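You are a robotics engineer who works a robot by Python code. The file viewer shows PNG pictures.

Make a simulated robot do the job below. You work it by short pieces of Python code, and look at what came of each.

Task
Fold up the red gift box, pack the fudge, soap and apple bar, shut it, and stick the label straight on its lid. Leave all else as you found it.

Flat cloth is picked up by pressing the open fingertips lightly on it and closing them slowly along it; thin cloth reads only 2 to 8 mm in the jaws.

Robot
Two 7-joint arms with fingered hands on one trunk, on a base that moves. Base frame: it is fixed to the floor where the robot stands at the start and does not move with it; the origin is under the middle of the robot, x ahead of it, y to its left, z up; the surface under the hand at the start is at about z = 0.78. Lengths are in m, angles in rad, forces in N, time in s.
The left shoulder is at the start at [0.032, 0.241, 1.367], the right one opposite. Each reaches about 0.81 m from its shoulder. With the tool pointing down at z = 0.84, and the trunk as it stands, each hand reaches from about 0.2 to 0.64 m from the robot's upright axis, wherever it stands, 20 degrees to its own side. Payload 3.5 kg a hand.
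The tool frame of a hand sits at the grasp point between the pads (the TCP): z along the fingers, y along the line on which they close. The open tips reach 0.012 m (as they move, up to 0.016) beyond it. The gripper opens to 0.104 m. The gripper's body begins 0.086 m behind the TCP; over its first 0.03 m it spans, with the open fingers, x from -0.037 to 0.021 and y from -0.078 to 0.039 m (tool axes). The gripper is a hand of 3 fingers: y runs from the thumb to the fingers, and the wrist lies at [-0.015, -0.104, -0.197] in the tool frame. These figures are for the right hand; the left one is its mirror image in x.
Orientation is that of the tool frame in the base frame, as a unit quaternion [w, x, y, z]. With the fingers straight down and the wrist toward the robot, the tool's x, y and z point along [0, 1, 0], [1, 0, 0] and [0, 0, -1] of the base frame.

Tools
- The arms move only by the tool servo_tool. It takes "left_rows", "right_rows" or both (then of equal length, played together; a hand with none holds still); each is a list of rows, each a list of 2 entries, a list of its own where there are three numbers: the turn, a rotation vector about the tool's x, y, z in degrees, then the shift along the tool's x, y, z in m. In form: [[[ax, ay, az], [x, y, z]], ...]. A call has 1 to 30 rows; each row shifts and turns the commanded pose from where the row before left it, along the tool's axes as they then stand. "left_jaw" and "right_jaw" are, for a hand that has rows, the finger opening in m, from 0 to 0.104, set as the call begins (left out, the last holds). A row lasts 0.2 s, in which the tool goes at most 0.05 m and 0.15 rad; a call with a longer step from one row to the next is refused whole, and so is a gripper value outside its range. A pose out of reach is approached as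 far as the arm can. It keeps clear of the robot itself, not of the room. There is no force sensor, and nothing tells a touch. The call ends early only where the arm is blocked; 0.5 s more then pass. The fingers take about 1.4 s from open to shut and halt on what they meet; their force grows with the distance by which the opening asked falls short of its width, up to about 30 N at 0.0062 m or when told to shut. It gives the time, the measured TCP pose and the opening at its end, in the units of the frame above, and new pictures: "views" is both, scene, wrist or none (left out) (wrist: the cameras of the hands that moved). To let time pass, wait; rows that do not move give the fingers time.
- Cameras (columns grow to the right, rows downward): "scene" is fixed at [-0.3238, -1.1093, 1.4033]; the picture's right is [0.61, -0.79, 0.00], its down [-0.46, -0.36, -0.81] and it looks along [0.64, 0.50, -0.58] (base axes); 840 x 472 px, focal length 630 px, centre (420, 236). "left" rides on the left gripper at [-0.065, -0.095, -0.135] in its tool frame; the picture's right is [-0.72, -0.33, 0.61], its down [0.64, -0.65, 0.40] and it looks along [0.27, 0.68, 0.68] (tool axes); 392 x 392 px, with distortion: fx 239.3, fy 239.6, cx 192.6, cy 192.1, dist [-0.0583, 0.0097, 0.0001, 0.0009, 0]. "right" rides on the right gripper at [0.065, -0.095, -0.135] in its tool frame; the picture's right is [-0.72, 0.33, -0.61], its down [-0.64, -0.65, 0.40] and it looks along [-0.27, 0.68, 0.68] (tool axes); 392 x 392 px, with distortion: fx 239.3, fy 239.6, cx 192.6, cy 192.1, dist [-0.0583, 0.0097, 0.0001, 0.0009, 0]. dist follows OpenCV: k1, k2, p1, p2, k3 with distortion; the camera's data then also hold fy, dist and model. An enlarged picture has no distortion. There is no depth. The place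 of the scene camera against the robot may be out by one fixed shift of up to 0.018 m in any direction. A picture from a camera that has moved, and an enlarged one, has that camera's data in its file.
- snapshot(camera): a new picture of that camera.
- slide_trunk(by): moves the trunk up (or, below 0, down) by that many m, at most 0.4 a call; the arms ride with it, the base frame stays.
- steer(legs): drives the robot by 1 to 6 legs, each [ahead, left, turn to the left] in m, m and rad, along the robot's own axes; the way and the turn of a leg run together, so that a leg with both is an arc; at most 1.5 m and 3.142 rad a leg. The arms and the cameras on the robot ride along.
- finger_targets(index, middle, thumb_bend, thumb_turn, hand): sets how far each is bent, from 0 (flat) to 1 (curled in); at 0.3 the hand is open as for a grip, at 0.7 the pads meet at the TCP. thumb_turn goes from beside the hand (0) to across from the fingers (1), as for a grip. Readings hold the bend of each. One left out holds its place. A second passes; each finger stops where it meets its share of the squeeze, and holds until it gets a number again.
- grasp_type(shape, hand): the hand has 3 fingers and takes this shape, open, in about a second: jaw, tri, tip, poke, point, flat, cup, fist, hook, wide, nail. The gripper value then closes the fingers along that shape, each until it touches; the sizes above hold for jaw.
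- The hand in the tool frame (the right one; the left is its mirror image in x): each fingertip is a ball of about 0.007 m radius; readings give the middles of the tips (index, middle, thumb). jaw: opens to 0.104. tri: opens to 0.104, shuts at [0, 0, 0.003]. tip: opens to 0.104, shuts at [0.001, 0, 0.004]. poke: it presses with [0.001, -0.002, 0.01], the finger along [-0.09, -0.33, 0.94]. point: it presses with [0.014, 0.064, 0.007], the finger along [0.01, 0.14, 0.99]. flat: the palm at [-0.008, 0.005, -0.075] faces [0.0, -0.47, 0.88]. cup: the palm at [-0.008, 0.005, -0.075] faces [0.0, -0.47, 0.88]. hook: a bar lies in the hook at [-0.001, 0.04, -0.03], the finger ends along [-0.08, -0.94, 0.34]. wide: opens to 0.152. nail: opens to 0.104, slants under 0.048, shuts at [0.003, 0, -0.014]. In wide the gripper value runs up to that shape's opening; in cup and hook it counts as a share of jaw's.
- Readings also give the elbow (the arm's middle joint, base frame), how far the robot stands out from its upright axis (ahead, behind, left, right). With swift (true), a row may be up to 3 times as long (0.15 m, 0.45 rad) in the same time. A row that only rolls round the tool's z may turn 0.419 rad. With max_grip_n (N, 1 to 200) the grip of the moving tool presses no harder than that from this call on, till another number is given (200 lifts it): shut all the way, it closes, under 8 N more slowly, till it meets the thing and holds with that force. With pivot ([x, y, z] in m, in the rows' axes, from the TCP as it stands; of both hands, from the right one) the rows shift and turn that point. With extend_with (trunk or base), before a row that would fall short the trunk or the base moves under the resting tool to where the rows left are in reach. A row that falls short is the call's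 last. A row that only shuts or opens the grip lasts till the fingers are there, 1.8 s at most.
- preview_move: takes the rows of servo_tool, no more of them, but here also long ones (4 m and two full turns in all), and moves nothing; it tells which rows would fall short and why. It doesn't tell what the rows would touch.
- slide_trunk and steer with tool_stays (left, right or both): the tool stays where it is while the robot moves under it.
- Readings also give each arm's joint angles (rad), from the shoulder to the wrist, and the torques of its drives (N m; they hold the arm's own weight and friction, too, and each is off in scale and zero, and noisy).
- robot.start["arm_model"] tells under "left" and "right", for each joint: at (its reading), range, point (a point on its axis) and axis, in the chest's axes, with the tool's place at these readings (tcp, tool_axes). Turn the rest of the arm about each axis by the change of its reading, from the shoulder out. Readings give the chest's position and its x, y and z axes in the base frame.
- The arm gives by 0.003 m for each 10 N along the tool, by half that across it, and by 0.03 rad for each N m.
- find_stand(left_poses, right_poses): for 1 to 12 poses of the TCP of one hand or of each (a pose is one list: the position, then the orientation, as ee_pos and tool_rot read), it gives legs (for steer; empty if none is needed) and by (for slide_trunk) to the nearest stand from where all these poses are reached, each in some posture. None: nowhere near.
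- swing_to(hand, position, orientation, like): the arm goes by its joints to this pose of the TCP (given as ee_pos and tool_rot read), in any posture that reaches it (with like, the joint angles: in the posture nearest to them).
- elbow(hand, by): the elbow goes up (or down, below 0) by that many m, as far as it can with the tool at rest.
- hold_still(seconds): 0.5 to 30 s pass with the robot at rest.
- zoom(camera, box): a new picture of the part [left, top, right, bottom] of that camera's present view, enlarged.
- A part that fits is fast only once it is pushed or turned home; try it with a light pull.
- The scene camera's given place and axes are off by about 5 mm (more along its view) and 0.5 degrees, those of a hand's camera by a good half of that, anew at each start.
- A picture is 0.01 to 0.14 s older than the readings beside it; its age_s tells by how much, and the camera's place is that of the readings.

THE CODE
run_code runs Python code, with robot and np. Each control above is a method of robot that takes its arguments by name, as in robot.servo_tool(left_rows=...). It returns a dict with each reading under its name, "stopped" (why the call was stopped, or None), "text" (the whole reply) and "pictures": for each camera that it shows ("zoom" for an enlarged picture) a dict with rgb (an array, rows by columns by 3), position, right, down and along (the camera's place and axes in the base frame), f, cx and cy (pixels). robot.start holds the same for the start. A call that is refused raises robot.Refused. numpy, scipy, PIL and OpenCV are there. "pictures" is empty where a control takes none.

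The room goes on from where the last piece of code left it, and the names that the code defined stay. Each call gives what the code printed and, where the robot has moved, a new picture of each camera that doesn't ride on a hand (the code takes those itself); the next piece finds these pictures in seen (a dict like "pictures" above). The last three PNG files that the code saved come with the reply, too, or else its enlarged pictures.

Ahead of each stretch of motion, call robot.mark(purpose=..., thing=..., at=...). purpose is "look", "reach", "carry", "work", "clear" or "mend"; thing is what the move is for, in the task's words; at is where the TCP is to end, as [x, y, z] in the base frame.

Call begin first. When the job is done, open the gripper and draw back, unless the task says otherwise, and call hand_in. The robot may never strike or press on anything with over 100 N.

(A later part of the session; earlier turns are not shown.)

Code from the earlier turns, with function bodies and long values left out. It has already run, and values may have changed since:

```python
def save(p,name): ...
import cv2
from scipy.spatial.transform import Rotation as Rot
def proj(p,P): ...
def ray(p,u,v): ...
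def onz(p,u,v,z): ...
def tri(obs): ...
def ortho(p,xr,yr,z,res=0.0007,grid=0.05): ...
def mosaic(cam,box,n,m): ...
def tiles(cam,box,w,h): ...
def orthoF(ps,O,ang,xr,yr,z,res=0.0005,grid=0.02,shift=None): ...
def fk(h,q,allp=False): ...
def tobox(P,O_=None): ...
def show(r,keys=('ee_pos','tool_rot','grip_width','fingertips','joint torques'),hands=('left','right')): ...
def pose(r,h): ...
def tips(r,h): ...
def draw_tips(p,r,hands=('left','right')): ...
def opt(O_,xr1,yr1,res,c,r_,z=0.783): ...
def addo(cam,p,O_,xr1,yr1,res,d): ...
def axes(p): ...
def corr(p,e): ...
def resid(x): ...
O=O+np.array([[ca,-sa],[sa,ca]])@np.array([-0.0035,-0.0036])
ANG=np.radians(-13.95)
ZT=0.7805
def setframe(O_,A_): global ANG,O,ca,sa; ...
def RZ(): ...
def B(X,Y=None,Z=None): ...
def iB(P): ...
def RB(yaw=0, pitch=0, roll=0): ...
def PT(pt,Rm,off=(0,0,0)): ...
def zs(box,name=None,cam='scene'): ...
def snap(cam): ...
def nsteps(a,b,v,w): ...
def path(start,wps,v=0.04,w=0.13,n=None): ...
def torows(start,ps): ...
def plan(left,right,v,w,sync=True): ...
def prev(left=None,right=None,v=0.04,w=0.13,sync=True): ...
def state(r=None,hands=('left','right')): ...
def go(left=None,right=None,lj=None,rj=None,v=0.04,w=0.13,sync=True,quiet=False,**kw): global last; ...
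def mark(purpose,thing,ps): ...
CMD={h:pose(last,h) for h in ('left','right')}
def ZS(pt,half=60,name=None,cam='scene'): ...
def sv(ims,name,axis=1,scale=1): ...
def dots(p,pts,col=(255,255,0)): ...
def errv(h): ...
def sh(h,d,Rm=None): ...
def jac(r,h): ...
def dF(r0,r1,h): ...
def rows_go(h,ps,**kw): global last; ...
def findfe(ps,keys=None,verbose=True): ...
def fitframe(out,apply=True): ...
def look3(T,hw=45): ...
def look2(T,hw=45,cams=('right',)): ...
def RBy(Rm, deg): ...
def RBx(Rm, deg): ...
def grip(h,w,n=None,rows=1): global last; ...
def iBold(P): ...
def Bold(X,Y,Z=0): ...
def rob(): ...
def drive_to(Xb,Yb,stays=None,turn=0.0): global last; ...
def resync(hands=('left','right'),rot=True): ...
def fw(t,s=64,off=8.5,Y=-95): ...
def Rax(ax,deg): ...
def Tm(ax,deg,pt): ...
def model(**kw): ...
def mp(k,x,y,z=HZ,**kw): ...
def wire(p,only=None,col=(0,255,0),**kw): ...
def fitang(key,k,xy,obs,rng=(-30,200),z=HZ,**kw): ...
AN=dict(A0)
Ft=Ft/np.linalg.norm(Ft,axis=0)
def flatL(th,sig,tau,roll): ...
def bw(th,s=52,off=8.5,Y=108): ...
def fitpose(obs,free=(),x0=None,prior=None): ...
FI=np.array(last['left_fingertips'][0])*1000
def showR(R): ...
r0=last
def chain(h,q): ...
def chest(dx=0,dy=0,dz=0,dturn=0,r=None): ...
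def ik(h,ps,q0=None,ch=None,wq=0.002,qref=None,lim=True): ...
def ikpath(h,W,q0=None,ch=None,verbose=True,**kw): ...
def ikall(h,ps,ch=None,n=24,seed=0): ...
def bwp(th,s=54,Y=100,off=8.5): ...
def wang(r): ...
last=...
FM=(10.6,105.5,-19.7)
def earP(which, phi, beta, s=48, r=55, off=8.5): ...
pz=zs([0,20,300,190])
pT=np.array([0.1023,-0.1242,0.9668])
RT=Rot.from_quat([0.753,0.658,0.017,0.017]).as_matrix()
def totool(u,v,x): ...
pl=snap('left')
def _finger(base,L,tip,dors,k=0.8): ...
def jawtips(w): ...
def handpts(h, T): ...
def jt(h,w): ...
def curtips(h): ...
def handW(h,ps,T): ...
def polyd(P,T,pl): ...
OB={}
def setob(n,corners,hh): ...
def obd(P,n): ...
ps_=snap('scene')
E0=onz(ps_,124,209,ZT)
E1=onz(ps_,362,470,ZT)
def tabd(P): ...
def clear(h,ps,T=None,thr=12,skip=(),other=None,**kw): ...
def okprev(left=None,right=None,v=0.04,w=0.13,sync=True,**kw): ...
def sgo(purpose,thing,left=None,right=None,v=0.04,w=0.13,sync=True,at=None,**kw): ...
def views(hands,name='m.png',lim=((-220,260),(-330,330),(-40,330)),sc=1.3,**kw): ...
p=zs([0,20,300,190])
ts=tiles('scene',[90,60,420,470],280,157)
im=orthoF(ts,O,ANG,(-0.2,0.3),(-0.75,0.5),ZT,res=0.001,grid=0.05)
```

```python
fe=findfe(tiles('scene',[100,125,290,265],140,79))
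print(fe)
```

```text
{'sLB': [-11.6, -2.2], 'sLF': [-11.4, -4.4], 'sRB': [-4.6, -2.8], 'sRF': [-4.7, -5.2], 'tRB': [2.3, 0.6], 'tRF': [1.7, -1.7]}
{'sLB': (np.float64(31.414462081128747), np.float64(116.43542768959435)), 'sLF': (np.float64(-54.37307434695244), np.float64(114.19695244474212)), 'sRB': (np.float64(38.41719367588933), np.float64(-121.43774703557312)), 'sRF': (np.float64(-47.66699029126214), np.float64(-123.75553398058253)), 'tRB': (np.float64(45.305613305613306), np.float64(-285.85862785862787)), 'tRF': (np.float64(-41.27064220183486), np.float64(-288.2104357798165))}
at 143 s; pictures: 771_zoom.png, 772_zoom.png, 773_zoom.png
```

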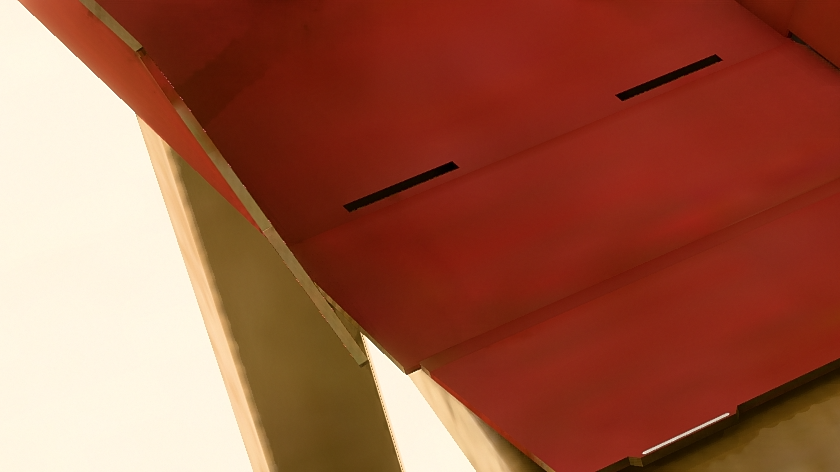

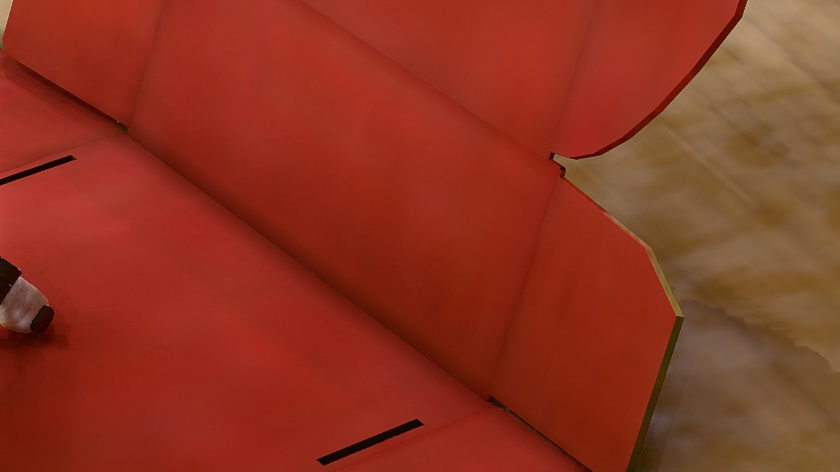

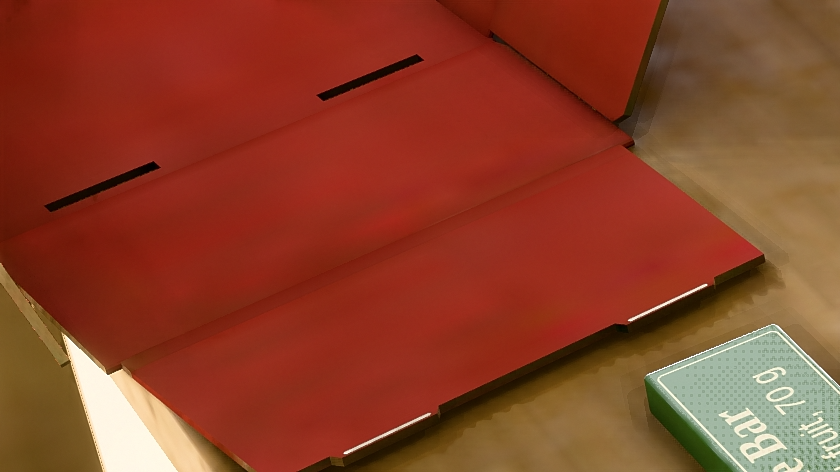

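```python
E0=B(-80,-300,0); E1=B(-114,-700,0)
setob('apple',[B(10,-312,0),B(52,-315,0),B(43,-440,0),B(1,-437,0)],15)
setob('soap',[B(106,-390,0),B(153,-392,0),B(150,-468,0),B(103,-466,0)],20)
fitframe({k:v for k,v in fe.items() if k[0]=='s'})
def Rf(f,p,h='left'):
    f_=np.array(f,float); f_/=np.linalg.norm(f_); p_=np.array(p,float); p_-=f_*(p_@f_); p_/=np.linalg.norm(p_)
    return RZ()@np.array([np.cross(f_,p_),f_,p_]).T@Ft.T
def cang(h,ps,key,panel,rng,T=None,**kw):
    # first angle in rng at which the panel is clear of the hand, scanning downward from the far side
    T=curtips(h) if T is None else T; N,P,Rr=handW(h,ps,T); a=dict(AN); a.update(kw); prevc=None
    for t in rng:
        a[key]=t; Tm_,pl=model(**a)[panel]; d=polyd(P,Tm_,pl)-Rr; i=int(np.argmin(d))
        if d[i]<0: 
            q=(P[i]-Tm_[:3,3])@Tm_[:3,:3]; return t,N[i],q.round(0).tolist()
    return None
Re=flatL(65,-6,35,52)
TL0=np.array([FI,FM,(-45.3,37.3,-44.1)])
for phi,s_,r_ in [(-5,46,50),(30,44,54),(60,40,56),(90,36,58),(120,32,60),(145,30,60),(165,30,60)]:
    ps=PT(earP('bL',phi,67,s=s_,r=r_),Re,FM)
    print(phi,earP('bL',phi,67,s=s_,r=r_).round(0),cang('left',ps,'ebL','ebL',np.arange(178,-30,-2),TL0),clear('left',ps,TL0,skip=('ebL',),other=(pose(last,'right'),None),ebL=phi))
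    ikpath('left',[ps],lim=False)
print(iB(tips(last,'left')).round(0),clear('left',CMD['left'],TL0))
```

```text
shift [-8.1 -3.6] turn 1.64 res 0.5
-5 [111. 171.  39.] (np.int64(2), 'm2', [147.0, 193.0, -6.0]) {}
 q [ 1.02  0.36 -0.32  0.51  1.31 -1.48 -2.8 ] e 0.0 elbow [-111.  349.  276.] wrist [156. 387. 203.]
30 [ 80. 173.  50.] (np.int64(30), 'm2', [135.0, 189.0, -8.0]) {}
 q [ 0.81  0.45 -0.28  0.93  1.34 -1.53 -2.6 ] e 0.0 elbow [-153.  378.  238.] wrist [126. 389. 214.]
60 [ 56. 157.  56.] (np.int64(60), 'm3', [120.0, 179.0, -7.0]) {}
 q [ 0.69  0.47 -0.25  1.16  1.34 -1.53 -2.48] e 0.0 elbow [-178.  386.  218.] wrist [101. 373. 220.]
90 [ 42. 130.  57.] (np.int64(90), 'm3', [116.0, 181.0, -7.0]) {}
 q [ 0.64  0.44 -0.25  1.28  1.31 -1.51 -2.39] e 0.0 elbow [-190.  380.  206.] wrist [ 87. 346. 222.]
120 [42. 99. 53.] (np.int64(118), 'm3', [112.0, 183.0, -5.0]) {}
 q [ 0.64  0.39 -0.28  1.3   1.26 -1.48 -2.35] e 0.0 elbow [-188.  364.  200.] wrist [ 87. 315. 217.]
145 [55. 78. 45.] (np.int64(144), 'm3', [110.0, 182.0, -6.0]) {}
 q [ 0.69  0.33 -0.31  1.21  1.23 -1.45 -2.37] e 0.0 elbow [-175.  345.  204.] wrist [100. 293. 210.]
165 [71. 66. 38.] (np.int64(164), 'm3', [111.0, 182.0, -7.0]) {}
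 q [ 0.75  0.29 -0.33  1.08  1.22 -1.42 -2.42] e 0.0 elbow [-159.  331.  213.] wrist [116. 282. 203.]
[[120. 122.  36.]
 [131. 107.  53.]
 [126. 189.  14.]] {'b': 'm2 4', 'lid': 'm2 9', 'ebL': 'm1 -2', 'lL': 'm2 6', 'fudge': 'cam 4', 'table': 't3 5'}
at 143 s; pictures: none, as the robot has not moved
```

```python
p=zs([0,0,400,225]); pr=snap('right'); pl=snap('left')
s=1.3
obs=[(p,(660/s,411/s),'lid',(159,-114)),(p,(728/s,183/s),'lid',(317,-114)),(p,(557/s,104/s),'lid',(317,114)),(p,(717/s,486/s),'ebR',(140,-199)),(p,(425/s,302/s),'ebL',(140,199)),(pl,(318/2,101/2),'ebL',(87,199,1.4)),(pl,(211/2,251/2),'ebL',(140,199,1.4)),
     (pr,((1164-784)/2,323/2),'f',(-148,0,1.4)),(p,(148/s,385/s),'efL',(-152.5,175,1.4))]
x,Pf=fitpose(obs,free=['b','lid','f','ebL','ebR','efL'],prior=np.array([3,3,3,10,10,10.]))
AN.update(dict(zip(['b','lid','f','ebL','ebR','efL'],x[6:])))
sv([wire(p)],'s.png',scale=1.3)
```

```text
pose [-0.1  0.1 -0.  -0.2  0.1  0.1] {'b': np.float64(59.6), 'lid': np.float64(0.6), 'f': np.float64(73.4), 'ebL': np.float64(9.5), 'ebR': np.float64(-0.1), 'efL': np.float64(-11.8)} rms 0.99
at 143 s; pictures: s.png
```

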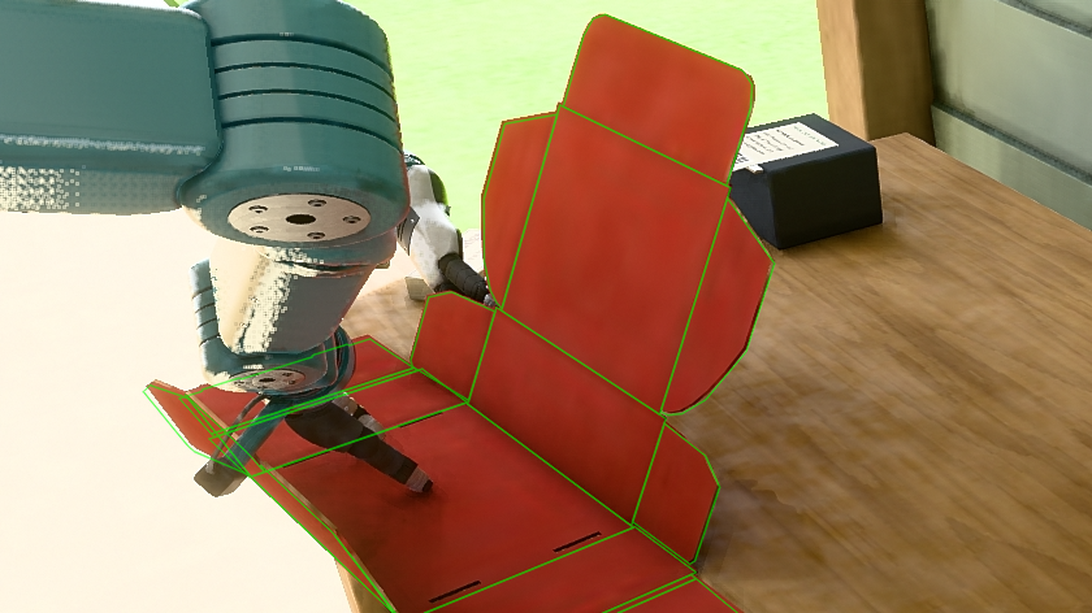

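```python
Re=flatL(60,-6,35,48)
Lw=[PT(bw(57,s=58,Y=135),flatL(60,-3,26,56),FM)]+[PT(earP('bL',phi,b_,s=s_,r=r_),Re,FM) for phi,b_,s_,r_ in [(0,58,48,48),(30,62,44,54),(60,62,40,56),(90,60,36,58),(120,57,32,60),(150,55,30,60)]]
P_,N_=plan(Lw,None,0.018,0.12)
for ps in P_['left'][:5]: print(clear('left',ps,TL0))
for ps in Lw[1:]: print(cang('left',ps,'ebL','ebL',np.arange(178,-30,-2),TL0),clear('left',ps,TL0,skip=('ebL',),other=(pose(last,'right'),None)))
ikpath('left',Lw,lim=False);
okprev(left=Lw,v=0.018,w=0.12)
```

```text
{'b': 'm3 -0', 'lid': 'm3 9', 'ebL': 'm2 -5', 'lL': 'm2 6', 'table': 't3 9'}
{'b': 'm3 4', 'ebL': 'm2 -3', 'lL': 'm2 12'}
{'ebL': 'm2 -1'}
{'ebL': 'm2 3'}
{'ebL': 'm2 -2'}
(np.int64(6), 'm2', [144.0, 186.0, -9.0]) {}
(np.int64(30), 'm2', [134.0, 189.0, -6.0]) {}
(np.int64(60), 'm3', [119.0, 179.0, -6.0]) {}
(np.int64(90), 'm3', [117.0, 180.0, -7.0]) {}
(np.int64(120), 'm3', [116.0, 181.0, -6.0]) {}
(np.int64(152), 'm3', [114.0, 180.0, -7.0]) {}
 q [ 1.    0.31 -0.25  0.45  1.4  -1.43 -2.88] e 0.0 elbow [-113.  337.  268.] wrist [148. 376. 175.]
 q [ 1.17  0.3  -0.36  0.2   1.3  -1.47 -2.91] e 6.7 elbow [-87. 329. 311.] wrist [164. 383. 200.]
 q [ 1.42  0.23 -0.38 -0.33  1.28 -1.43 -3.18] e 0.1 elbow [-63. 305. 378.] wrist [143. 389. 209.]
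 q [ 1.55  0.16 -0.38 -0.62  1.28 -1.36 -3.32] e 0.0 elbow [-57. 285. 415.] wrist [120. 373. 217.]
 q [ 1.61  0.1  -0.36 -0.76  1.3  -1.3  -3.36] e 0.0 elbow [-56. 266. 433.] wrist [108. 346. 221.]
 q [ 1.61  0.04 -0.34 -0.76  1.32 -1.26 -3.33] e 0.0 elbow [-57. 249. 433.] wrist [110. 315. 218.]
 q [ 1.53  0.01 -0.34 -0.61  1.32 -1.24 -3.23] e 0.0 elbow [-58. 240. 411.] wrist [127. 290. 207.]
13 rows: left hand would fall short: row 4 (row 4: joint 7 at its end (1 is at the shoulder); short by 0.017 m and 0.105 rad; another posture of the arm reaches the last pose; with extend_with the robot looks for a place from which the rows are in reach)
left fingertips at the last pose, as now bent (base frame): [[0.268, -0.004, 0.82], [0.277, -0.028, 0.825], [0.291, 0.063, 0.819]]
at 143 s; pictures: scene
```

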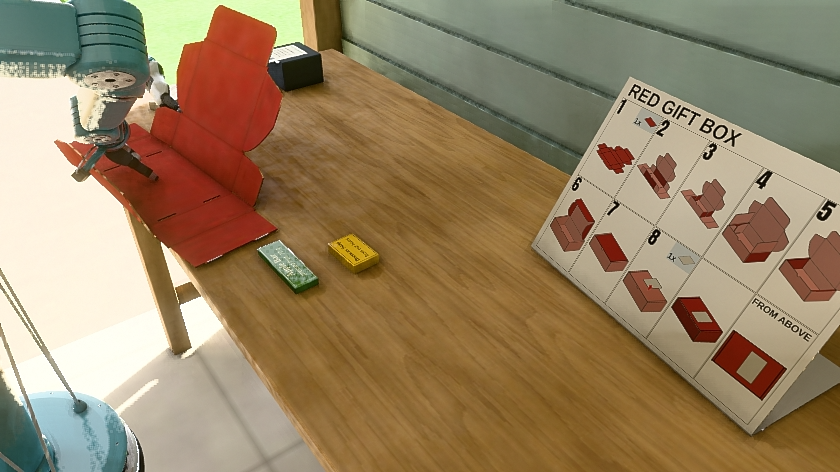

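```python
Re=flatL(60,14,33,46)
Lw=[PT(bw(58,s=58,Y=130),flatL(60,8,24,54),FM)]+[PT(earP('bL',phi,b_,s=s_,r=r_),Re,FM) for phi,b_,s_,r_ in [(12,60,48,42),(35,62,44,54),(60,62,40,56),(90,60,36,58),(120,57,32,60),(150,55,30,60)]]
P_,N_=plan(Lw,None,0.018,0.12)
for ps in P_['left'][:5]: print(clear('left',ps,TL0))
for ps in Lw: print(cang('left',ps,'ebL','ebL',np.arange(178,-30,-2),TL0),clear('left',ps,TL0,skip=('ebL',),other=(pose(last,'right'),None)))
ikpath('left',Lw);
okprev(left=Lw,v=0.018,w=0.12)
```

```text
{'b': 'm2 -2', 'lid': 'm3 7', 'ebL': 'm2 -7', 'lL': 'm2 5', 'table': 't3 11'}
{'b': 'm3 1', 'ebL': 'm2 -8', 'lL': 'm2 8'}
{'b': 'm3 6', 'ebL': 'm2 -9'}
{'ebL': 'm2 -9'}
{'ebL': 'm2 -9'}
(np.int64(24), 'm2', [155.0, 160.0, -8.0]) {'b': 'm3 5'}
(np.int64(22), 'm2', [146.0, 187.0, -7.0]) {}
(np.int64(38), 'm2', [133.0, 190.0, -7.0]) {}
(np.int64(60), 'm3', [119.0, 179.0, -6.0]) {}
(np.int64(90), 'm3', [117.0, 180.0, -7.0]) {}
(np.int64(120), 'm3', [116.0, 181.0, -6.0]) {}
(np.int64(152), 'm3', [114.0, 180.0, -7.0]) {}
 q [ 0.68  0.38 -0.18  1.06  1.32 -1.3  -2.5 ] e 0.0 elbow [-178.  364.  208.] wrist [101. 364. 189.]
 q [ 0.64  0.47 -0.22  1.26  1.18 -1.36 -2.28] e 0.0 elbow [-190.  389.  211.] wrist [ 89. 369. 227.]
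 q [ 0.55  0.52 -0.19  1.41  1.2  -1.39 -2.22] e 0.0 elbow [-212.  404.  204.] wrist [ 65. 375. 235.]
 q [ 0.49  0.53 -0.18  1.54  1.19 -1.39 -2.14] e 0.0 elbow [-227.  407.  196.] wrist [ 45. 361. 241.]
 q [ 0.46  0.5  -0.21  1.63  1.14 -1.38 -2.05] e 0.0 elbow [-233.  400.  189.] wrist [ 33. 334. 245.]
 q [ 0.48  0.44 -0.26  1.64  1.08 -1.36 -2.01] e 0.0 elbow [-226.  383.  184.] wrist [ 36. 303. 243.]
 q [ 0.54  0.38 -0.31  1.54  1.03 -1.33 -2.02] e 0.0 elbow [-211.  362.  184.] wrist [ 52. 278. 231.]
14 rows: every row is in reach
at 143 s; pictures: scene
```

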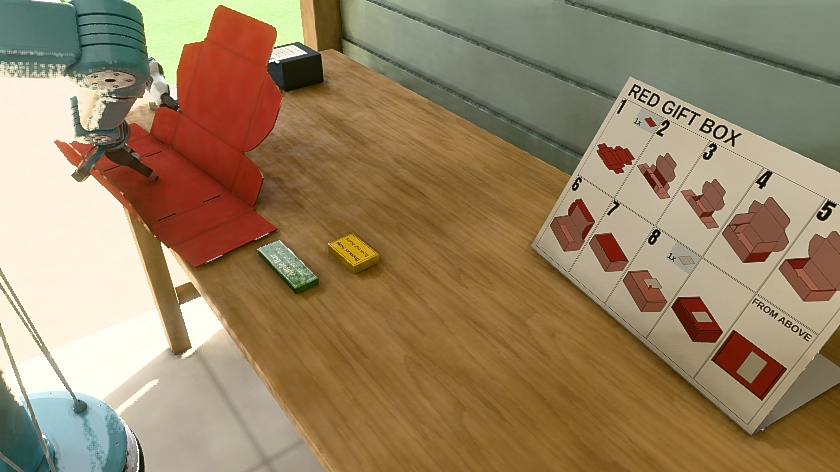

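```python
sgo('work','left back ear of the red gift box',left=Lw,v=0.018,w=0.12)
def pics(box=[0,0,400,225],wirep=None,**kw):
    global p,pl,pr
    p=zs(box); pl=snap('left'); pr=snap('right')
    sv([wire(p,only=wirep,**kw) if wirep else p['rgb']],'s.png',scale=1.3); sv([pl['rgb'],pr['rgb']],'h.png',scale=2)
pics(wirep=['b','lid','floor','ebL'],ebL=150,b=55)
```

```text
14 rows: every row is in reach
t 146.4 stopped None
  left tcp [121.4 165.6  50. ] err [-1.4 -1.3 -0.5] rot err [-0.4  0.2 -0.1] w 0.0552 elbow [-208.  370.  186.]
    tips box [[53.9, 92.8, 39.2], [70.0, 74.2, 45.3], [48.1, 163.0, 46.0]] tool [[-11.5, 96.2, -24.3], [11.2, 103.2, -15.5], [-45.3, 37.3, -44.1]]
    q [0.559, 0.419, -0.358, 1.536, 1.079, -1.288, -1.998] tau [10.29, 2.19, 2.84, 3.52, 0.48, 0.54, 0.06]
at 146 s; pictures: scene, s.png, h.png
```

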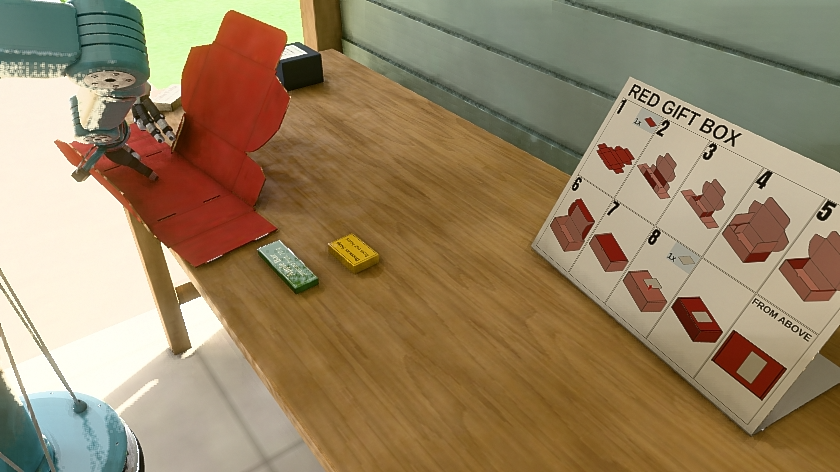

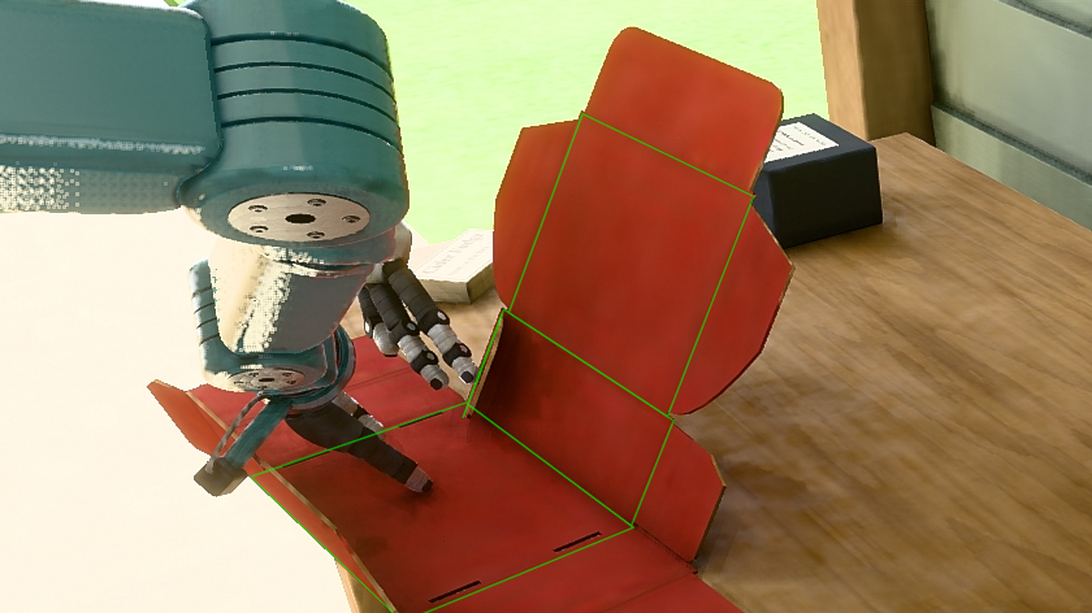

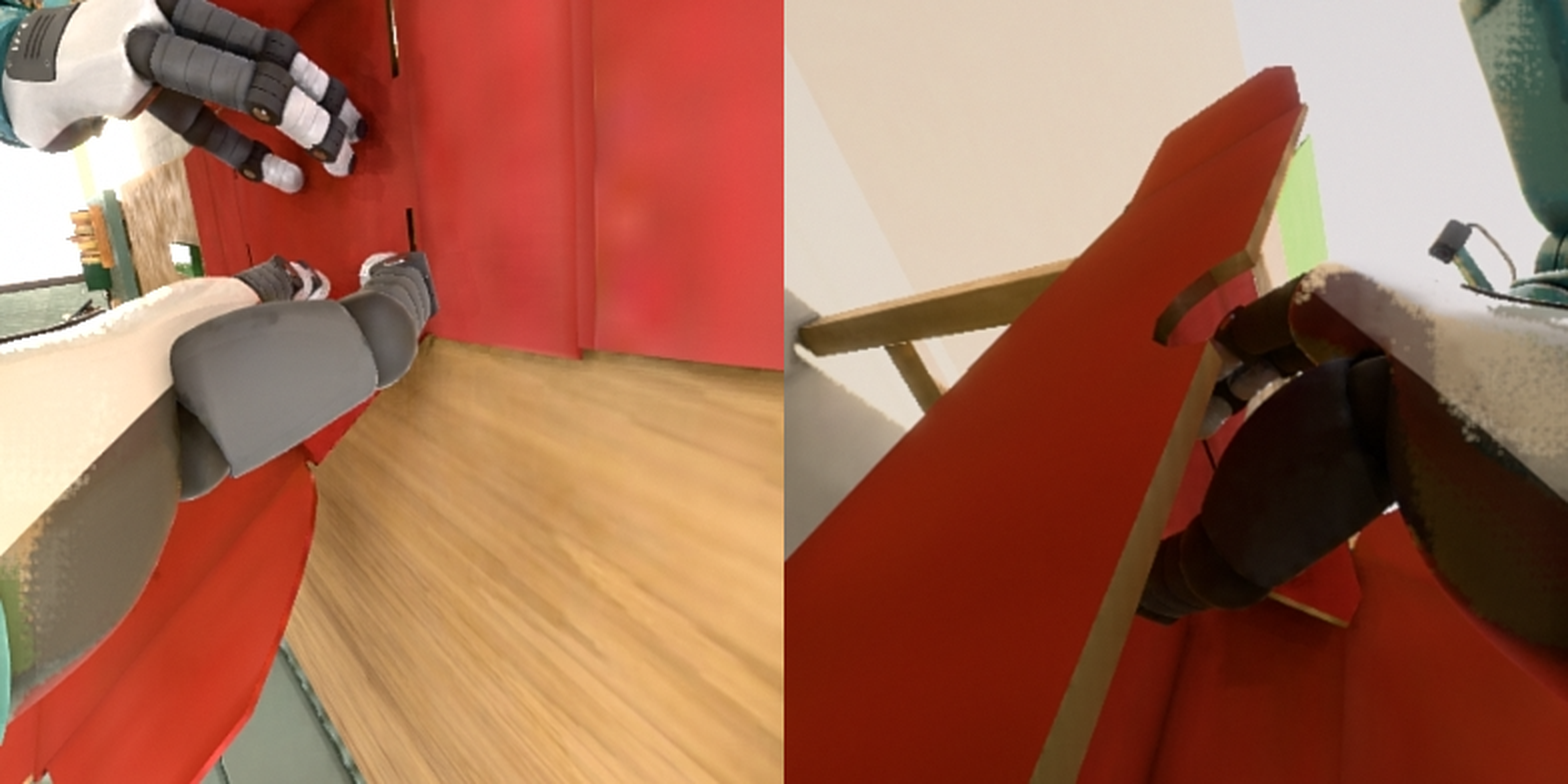

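```python
AN.update(b=58,ebL=85,f=73,efL=-10)
Rfe=Rf((0.10,-1,-0.62),(0.62,0,-0.78))
Rh2=RB(90,0.5,-6)
HR=(B(-2,-32,8.5),Rh2)
TLc=curtips('left')
FIc,FMc=TLc[0],TLc[1]
def earpose(h,which,phi,beta,R_,T,s=40,r=55,ref=1):
    # place the reference tip on the ear, then back off along the ear's normal till no part is inside it
    P0=earP(which,phi,beta,s,r); o=(earP(which,phi,beta,s,r,9.5)-P0); key='e'+which; kw={key:phi,which[0]:beta}; a=dict(AN); a.update(kw); Tm_,pl_=model(**a)[key]
    for d in np.arange(0,40,0.5):
        ps=PT(P0+o*d,R_,T[ref]); N,P,Rr=handW(h,ps,T)
        if (polyd(P,Tm_,pl_)-Rr).min()>-0.5: break
    return ps
Fw=[earpose('left','fL',phi,b_,Rfe,TLc,s_,r_,ref) for phi,b_,s_,r_,ref in [(-22,73,50,46,1),(10,76,48,50,1),(40,77,46,54,1),(70,75,43,56,1),(100,73,36,57,1),(130,70,26,60,0),(150,68,25,60,0),(166,67,25,60,0)]]
for ps in Fw: print(iB(ps[0]+ps[1]@FMc/1000).round(0),cang('left',ps,'efL','efL',np.arange(178,-40,-2),TLc),clear('left',ps,TLc,skip=('efL',),other=(HR,None)))
ikpath('left',Fw);
print(clear('right',HR,efL=140),clear('right',HR,efL=165))
```

```text
[-125.  159.   40.] (np.int64(-22), 'm2', [-148.0, 183.0, -8.0]) {}
[-92. 173.  48.] (np.int64(12), 'm3', [-129.0, 172.0, -6.0]) {}
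[-64. 169.  53.] (np.int64(42), 'm3', [-125.0, 178.0, -7.0]) {}
[-44. 149.  56.] (np.int64(70), 'm3', [-122.0, 179.0, -7.0]) {}
[-36. 120.  53.] (np.int64(100), 'm3', [-117.0, 179.0, -7.0]) {}
[-21.  76.  49.] (np.int64(130), 'i3', [-110.0, 181.0, -6.0]) {}
[-35.  61.  44.] (np.int64(152), 'i3', [-109.0, 181.0, -7.0]) {}
[-49.  52.  39.] (np.int64(168), 'i3', [-108.0, 181.0, -7.0]) {'f': 't3 3'}
 q [-0.39  0.41  0.21  2.3   1.04 -1.29 -1.9 ] e 0.0 elbow [-457.  404.  179.] wrist [-184.  361.  220.]
 q [-0.26  0.46  0.21  2.22  1.08 -1.33 -1.88] e 0.0 elbow [-422.  414.  173.] wrist [-151.  374.  227.]
 q [-0.15  0.47  0.16  2.15  1.07 -1.36 -1.85] e 0.0 elbow [-391.  413.  167.] wrist [-122.  370.  232.]
 q [-0.05  0.45  0.09  2.12  1.01 -1.38 -1.8 ] e 0.0 elbow [-367.  403.  160.] wrist [-102.  351.  235.]
 q [-0.    0.4   0.01  2.12  0.93 -1.38 -1.75] e 0.0 elbow [-355.  386.  152.] wrist [-95. 322. 232.]
 q [ 0.09  0.31 -0.11  2.07  0.81 -1.38 -1.7 ] e 0.0 elbow [-334.  358.  143.] wrist [-79. 278. 228.]
 q [ 0.05  0.29 -0.15  2.11  0.75 -1.36 -1.68] e 0.0 elbow [-346.  350.  140.] wrist [-93. 262. 223.]
 q [ 0.    0.27 -0.17  2.14  0.72 -1.34 -1.67] e 0.0 elbow [-359.  346.  139.] wrist [-107.  254.  218.]
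{'floor': 't3 -6', 'table': 't3 -3'} {'floor': 't3 -6', 'table': 't3 -3'}
at 146 s; pictures: none, as the robot has not moved
```

```python
Rfe2=Rf((-0.12,-1,-0.62),(0.62,0,-0.78))
Fw=[earpose('left','fL',phi,b_,R_,TLc,s_,r_,ref) for phi,b_,s_,r_,ref,R_ in [(-24,73,50,48,1,Rfe),(10,76,48,50,1,Rfe),(40,77,46,54,1,Rfe),(70,75,43,56,1,Rfe),(100,73,36,57,1,Rf((0,-1,-0.62),(0.62,0,-0.78))),(130,70,26,60,0,Rfe2),(150,68,25,60,0,Rfe2),(166,67,25,60,0,Rfe2)]]
print([clear('left',ps,TLc,skip=('efL',),other=(HR,None)) for ps in Fw[-3:]])
L1=[PT(earP('bL',166,53,30,60),Re,FMc)+(0.008,),PT(earP('bL',130,56,32,60),Re,FMc),PT(earP('bL',95,58,35,60),Re,FMc),PT(earP('bL',62,58,38,62),Re,FMc)]
sgo('work','left back ear of the red gift box',left=L1,v=0.025,at=L1[0],quiet=True)
L2=[PT((0,205,62),Rfe,FMc),PT((-75,228,55),Rfe,FMc),PT((-128,212,45),Rfe,FMc),Fw[0]]
R2=[sh('right',[0,-3,24])+(0.012,),(B(-4,-20,38),RB(90,1,-10)),(B(-2,-32,22),Rh2),HR+(0.008,)]
P_,N_=plan(L2,R2,0.035,0.12)
for a_,b_ in zip(P_['left'],P_['right']): print(clear('left',a_,TLc,other=(b_,None),thr=8),clear('right',b_,thr=8))
pics(wirep=['b','lid','floor','ebL'])
```

```text
[{}, {}, {'f': 't3 10'}]
7 rows: every row is in reach
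{} {'floor': 't3 6'}
{} {}
{} {}
{} {}
{} {}
{} {}
{} {'floor': 't3 7'}
{} {'floor': 't3 -2', 'table': 't3 1'}
{} {'floor': 't3 -6', 'table': 't3 -3'}
at 148 s; pictures: scene, s.png, h.png
```

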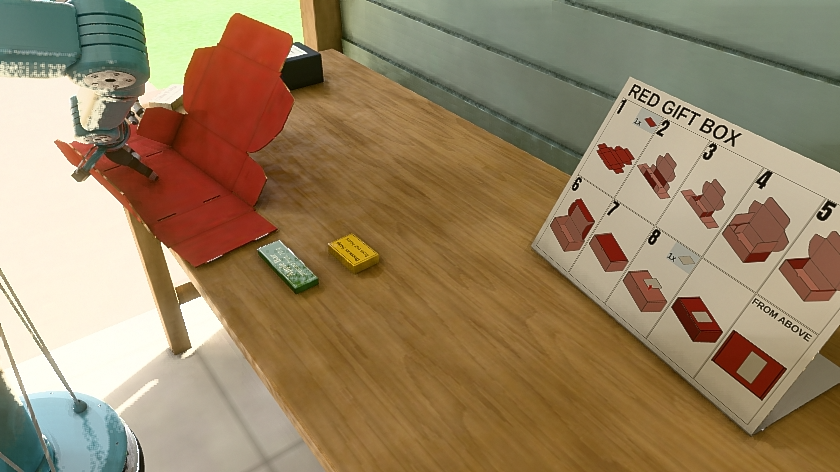

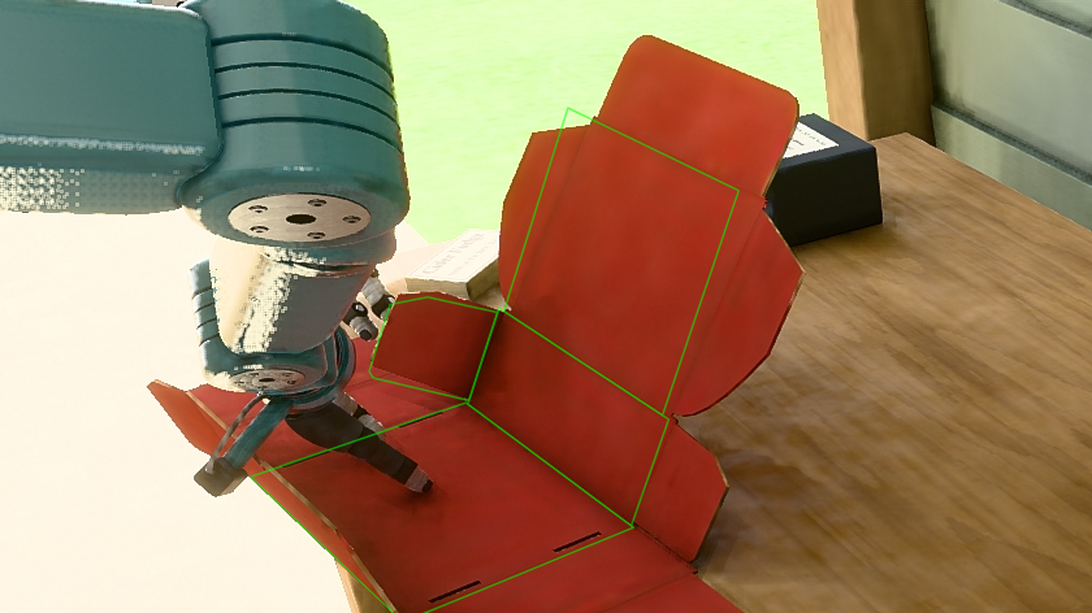

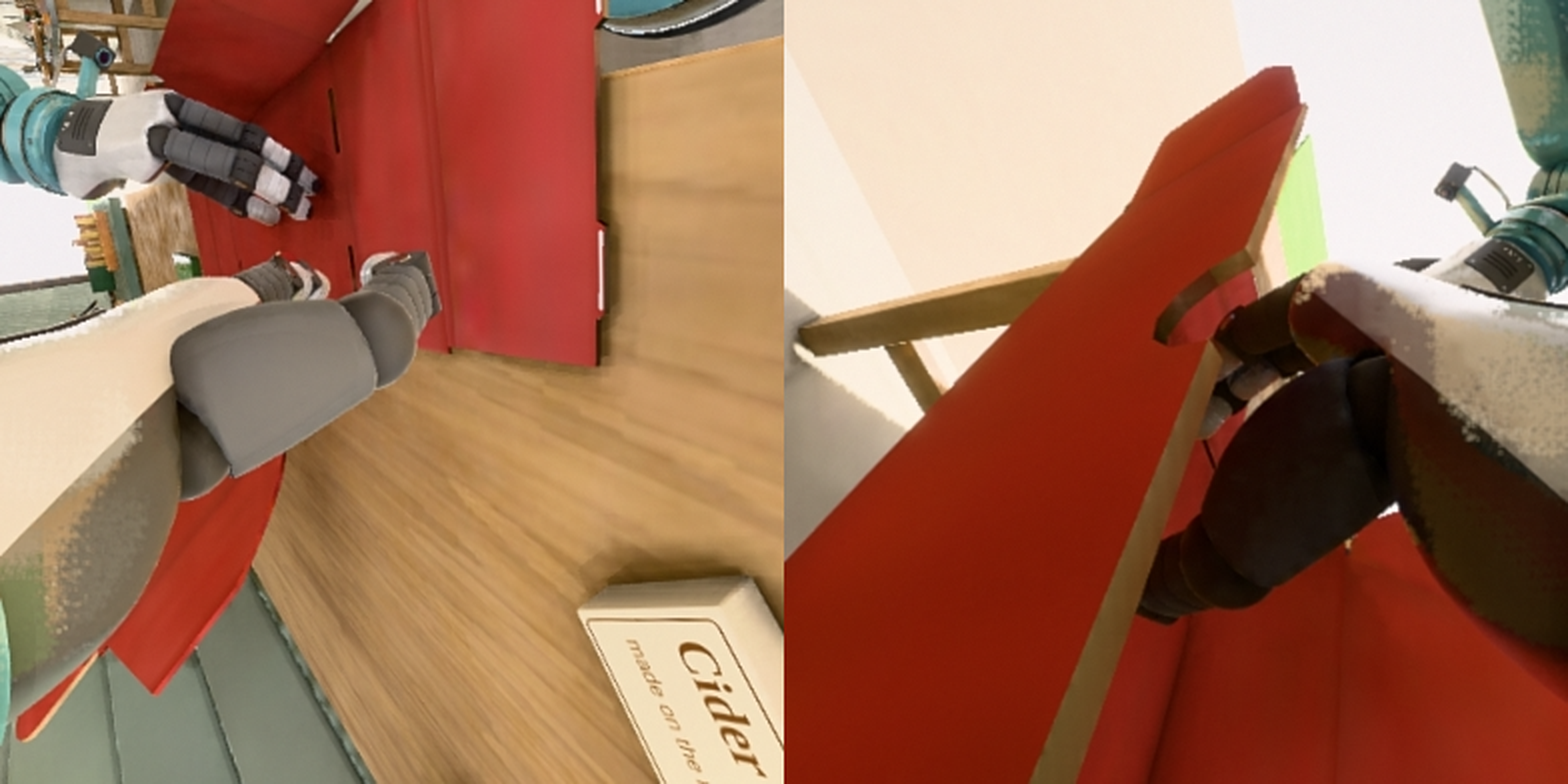

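```python
AN.update(b=53,lid=0,ebL=85)
sgo('reach','left front ear of the red gift box',left=L2,right=R2,v=0.035,w=0.12)
r1=last
print(dF(r0,last,'right'))
pics(wirep=['f','efL','floor','ebL'])
```

```text
9 rows: every row is in reach
t 150.6 stopped None
  left tcp [-100.6  262.    38.3] err [0.8 0.9 0.9] rot err [ 0.2  0.1 -0.1] w 0.0556 elbow [-454.  444.  202.]
    tips box [[-147.4, 173.8, 34.7], [-126.7, 160.3, 40.1], [-170.7, 240.4, 39.8]] tool [[-11.5, 96.2, -24.3], [11.2, 103.2, -15.5], [-45.3, 37.3, -44.1]]
    q [-0.435, 0.574, 0.15, 2.314, 1.07, -1.138, -1.806] tau [0.1, 4.99, 2.71, 3.65, 0.59, 0.39, 0.05]
  right tcp [ -2.1 -30.2  13.6] err [-0.1  1.8  5.1] rot err [-0.1  0.2  0.2] w 0.0593 elbow [ -98. -276.  436.]
    tips box [[-7.5, 5.8, 8.9], [9.6, 6.8, 10.9], [-0.6, -69.6, 10.3]] tool [[5.9, 35.9, 4.5], [-11.3, 37.0, 4.2], [-1.3, -39.5, 3.0]]
    q [1.792, 0.197, -2.557, 1.573, 0.356, 0.173, 0.993] tau [7.81, -0.6, 0.71, 0.38, -0.23, -0.21, 0.01]
[0.3 1.1 8.5]
at 151 s; pictures: scene, s.png, h.png
```

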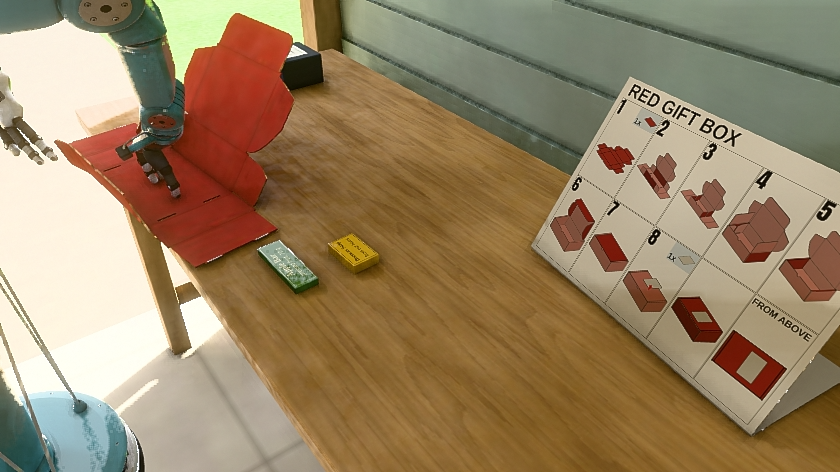

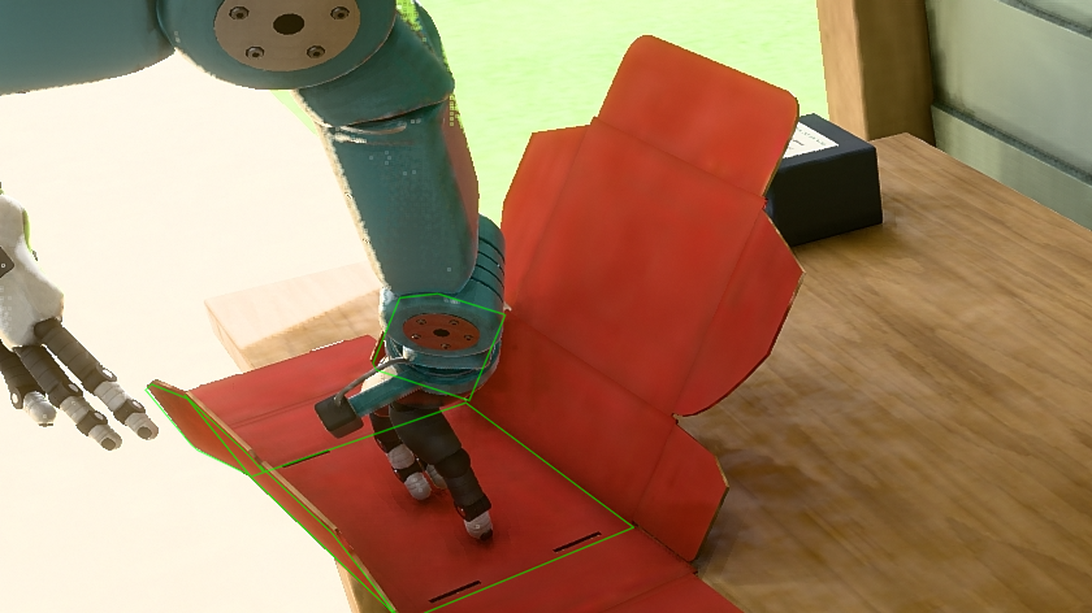

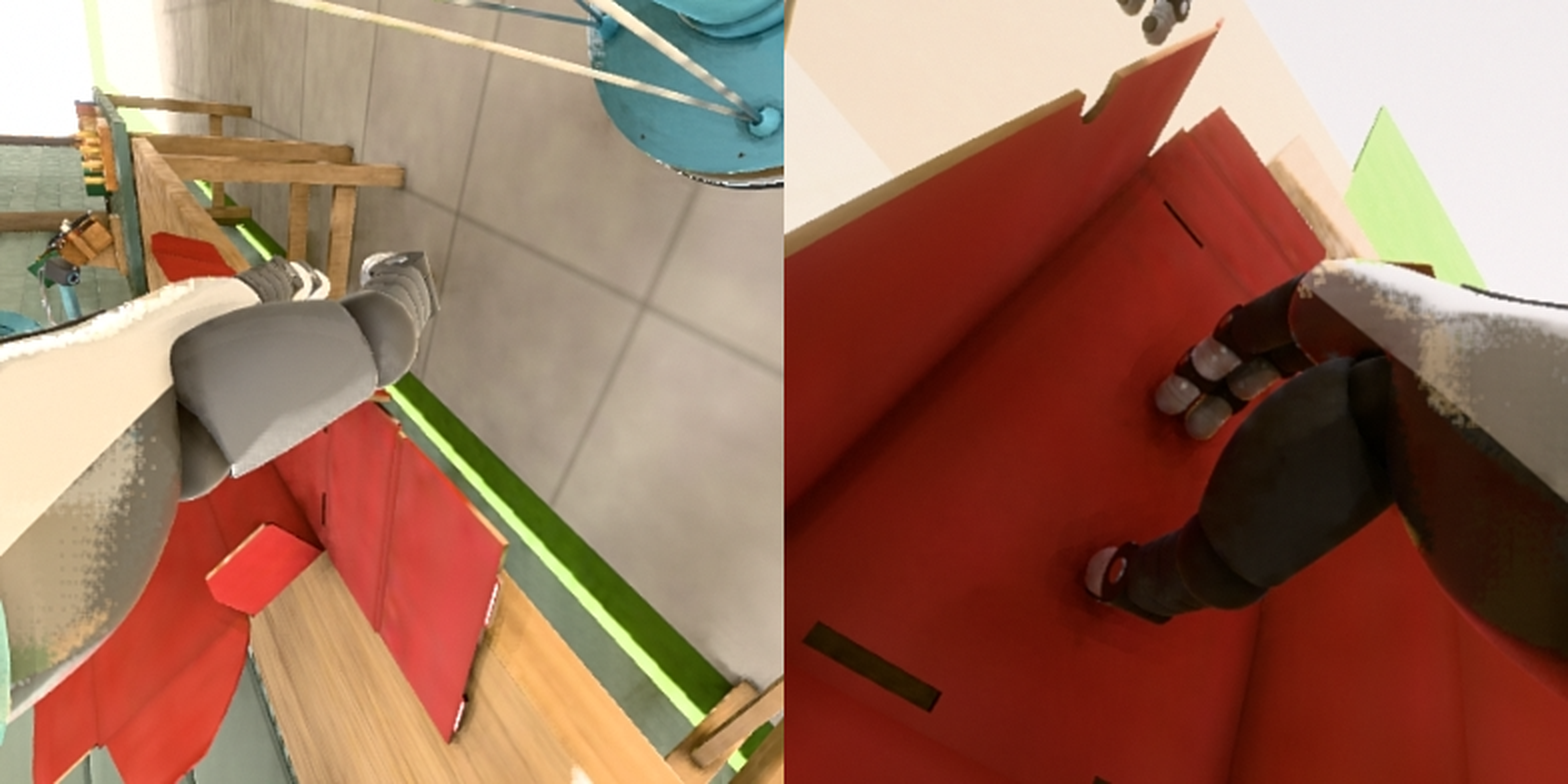

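```python
Lw=Fw[1:]+[Fw[-3],Fw[-4],earpose('left','fL',62,72,Rfe,TLc,42,60,1)]
Lw[6]=Lw[6]+(0.008,)
sgo('work','left front ear of the red gift box',left=Lw,v=0.02,w=0.12,at=Fw[-1])
AN.update(efL=85,f=70)
pics(wirep=['f','efL','floor','ebL','sL','iL'])
```

```text
20 rows: every row is in reach
t 155.1 stopped None
  left tcp [-19.9 260.1  56.2] err [1.1 0.8 1.6] rot err [-0.2  0.1 -0. ] w 0.0556 elbow [-364.  449.  188.]
    tips box [[-67.2, 172.2, 53.0], [-46.5, 158.3, 58.6], [-90.1, 238.9, 57.8]] tool [[-11.5, 96.2, -24.3], [11.4, 103.4, -15.6], [-45.3, 37.3, -44.1]]
    q [-0.08, 0.641, 0.017, 2.131, 1.115, -1.223, -1.721] tau [4.39, 5.41, 2.91, 3.37, 0.45, 0.36, 0.13]
at 155 s; pictures: scene, s.png, h.png
```

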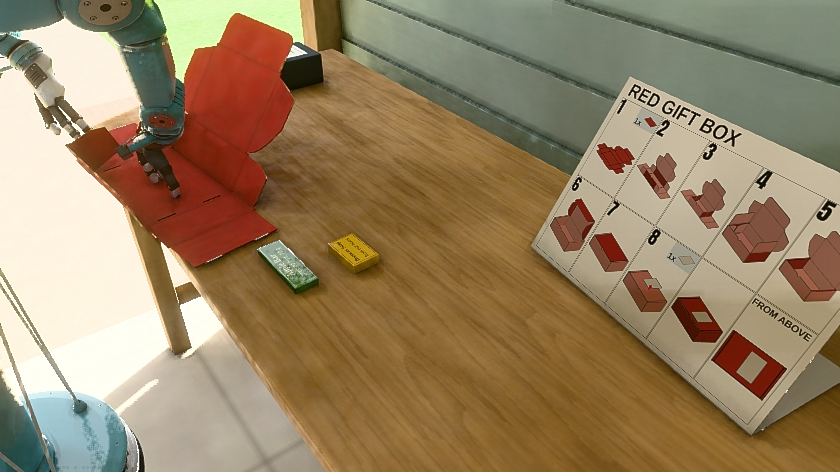

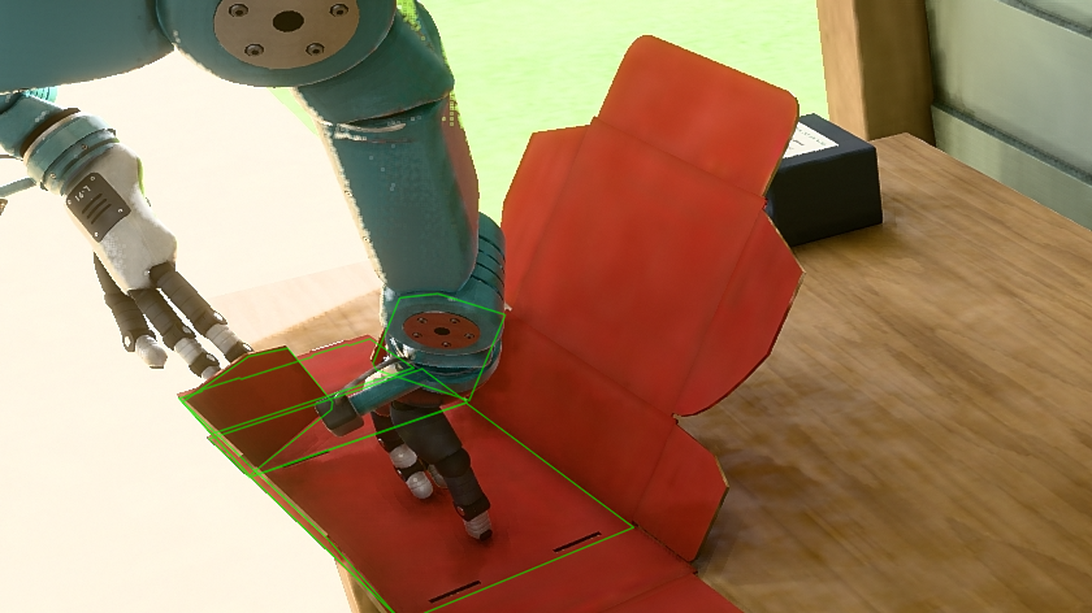

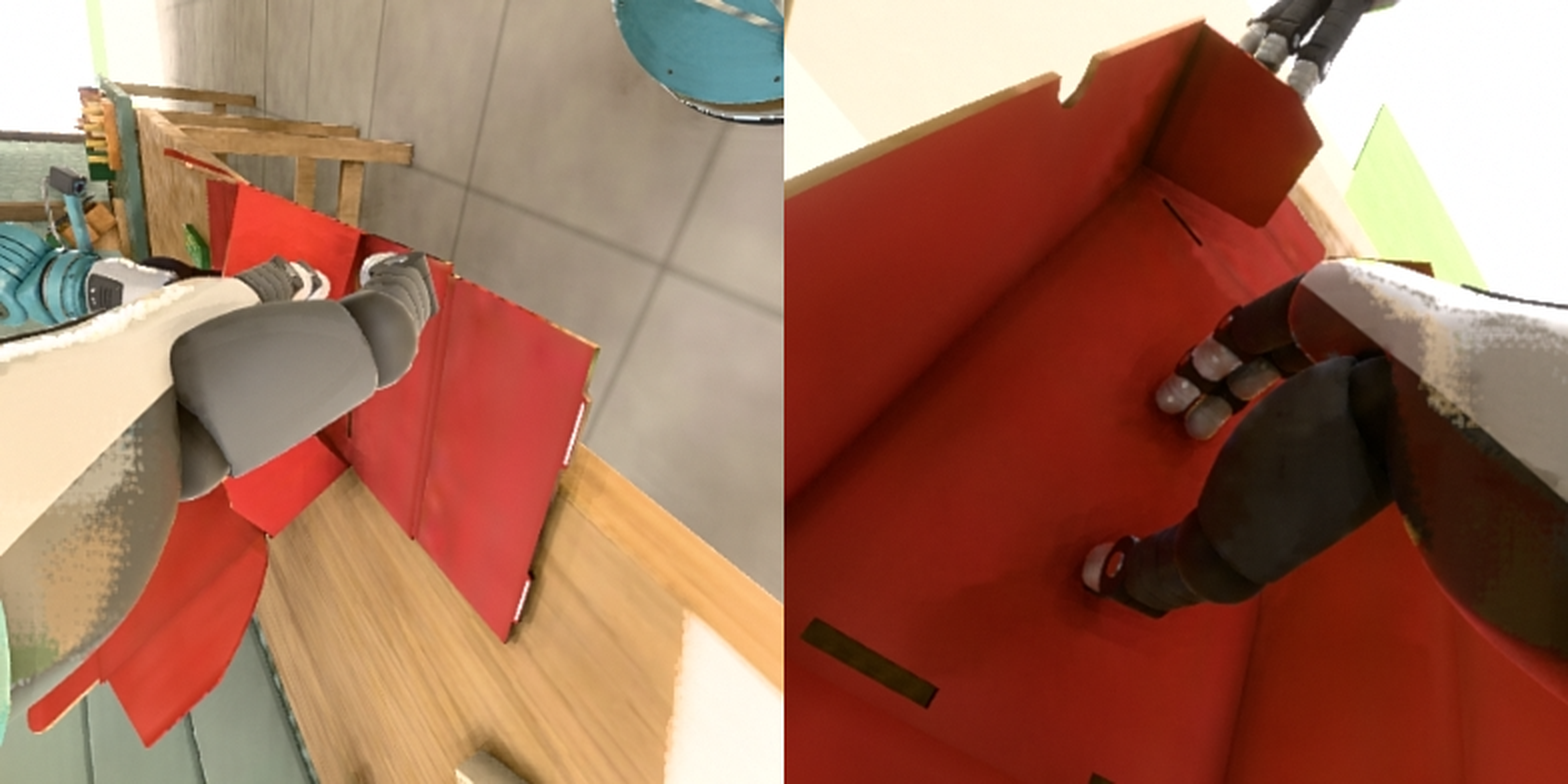

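```python
obs=[(pr,((1203-784)/2,20/2),'f',(-158.5,122,1.4)),(pr,((1068-784)/2,107/2),'f',(-148,0,1.4)),(pr,((1322-784)/2,140/2),'efL',(-140,199,1.4)),(pr,((1299-784)/2,96/2),'efL',(-152.5,175,1.4)),(pl,(241/2,183/2),'f',(-158.5,122,1.4)),
     (p,(288/s,347/s),'efL',(-140,199,1.4)),(p,(250/s,353/s),'efL',(-152.5,175,1.4)),(pl,(271/2,537/2),'ebL',(155.5,122,1.4)),(pl,(231/2,505/2),'ebL',(152.5,175,1.4)),(p,(763/s,205/s),'lid',(317,-114)),(p,(672/s,417/s),'lid',(159,-114)),
     (pl,(507/2,641/2),'iL',(75,285)),(pl,(596/2,346/2),'iL',(-75,285)),(pl,(413/2,538/2),'sL',(82,203)),(pl,(450/2,262/2),'sL',(-82,203)),(p,(369/s,336/s),'iL',(75,285))]
fr=['b','lid','f','ebL','efL','sL']
x,Pf=fitpose(obs,free=fr,prior=np.array([.3,.3,3,10,10,3.]))
AN.update(dict(zip(fr,x[6:])))
for uv in [(583,441),(784,603),(700,535)]: print(iB(onz(pl,uv[0]/2,uv[1]/2,ZT)).round(0), iB(onz(pl,uv[0]/2,uv[1]/2,ZT-0.008)).round(0))
print(tabd(np.array([[-25,285,0.],[-45,125,0]])))
```

```text
pose [-0.5  1.3 -0.3  0.   0.   0.1] {'b': np.float64(51.9), 'lid': np.float64(0.7), 'f': np.float64(69.9), 'ebL': np.float64(85.2), 'efL': np.float64(84.6), 'sL': np.float64(-0.4)} rms 1.12
[-42. 291.   0.] [-37. 286.  -8.]
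[-33. 360.   0.] [-27. 360.  -8.]
[-36. 336.   0.] [-31. 334.  -8.]
[10.480986   12.25826186]
at 155 s; pictures: none, as the robot has not moved
```

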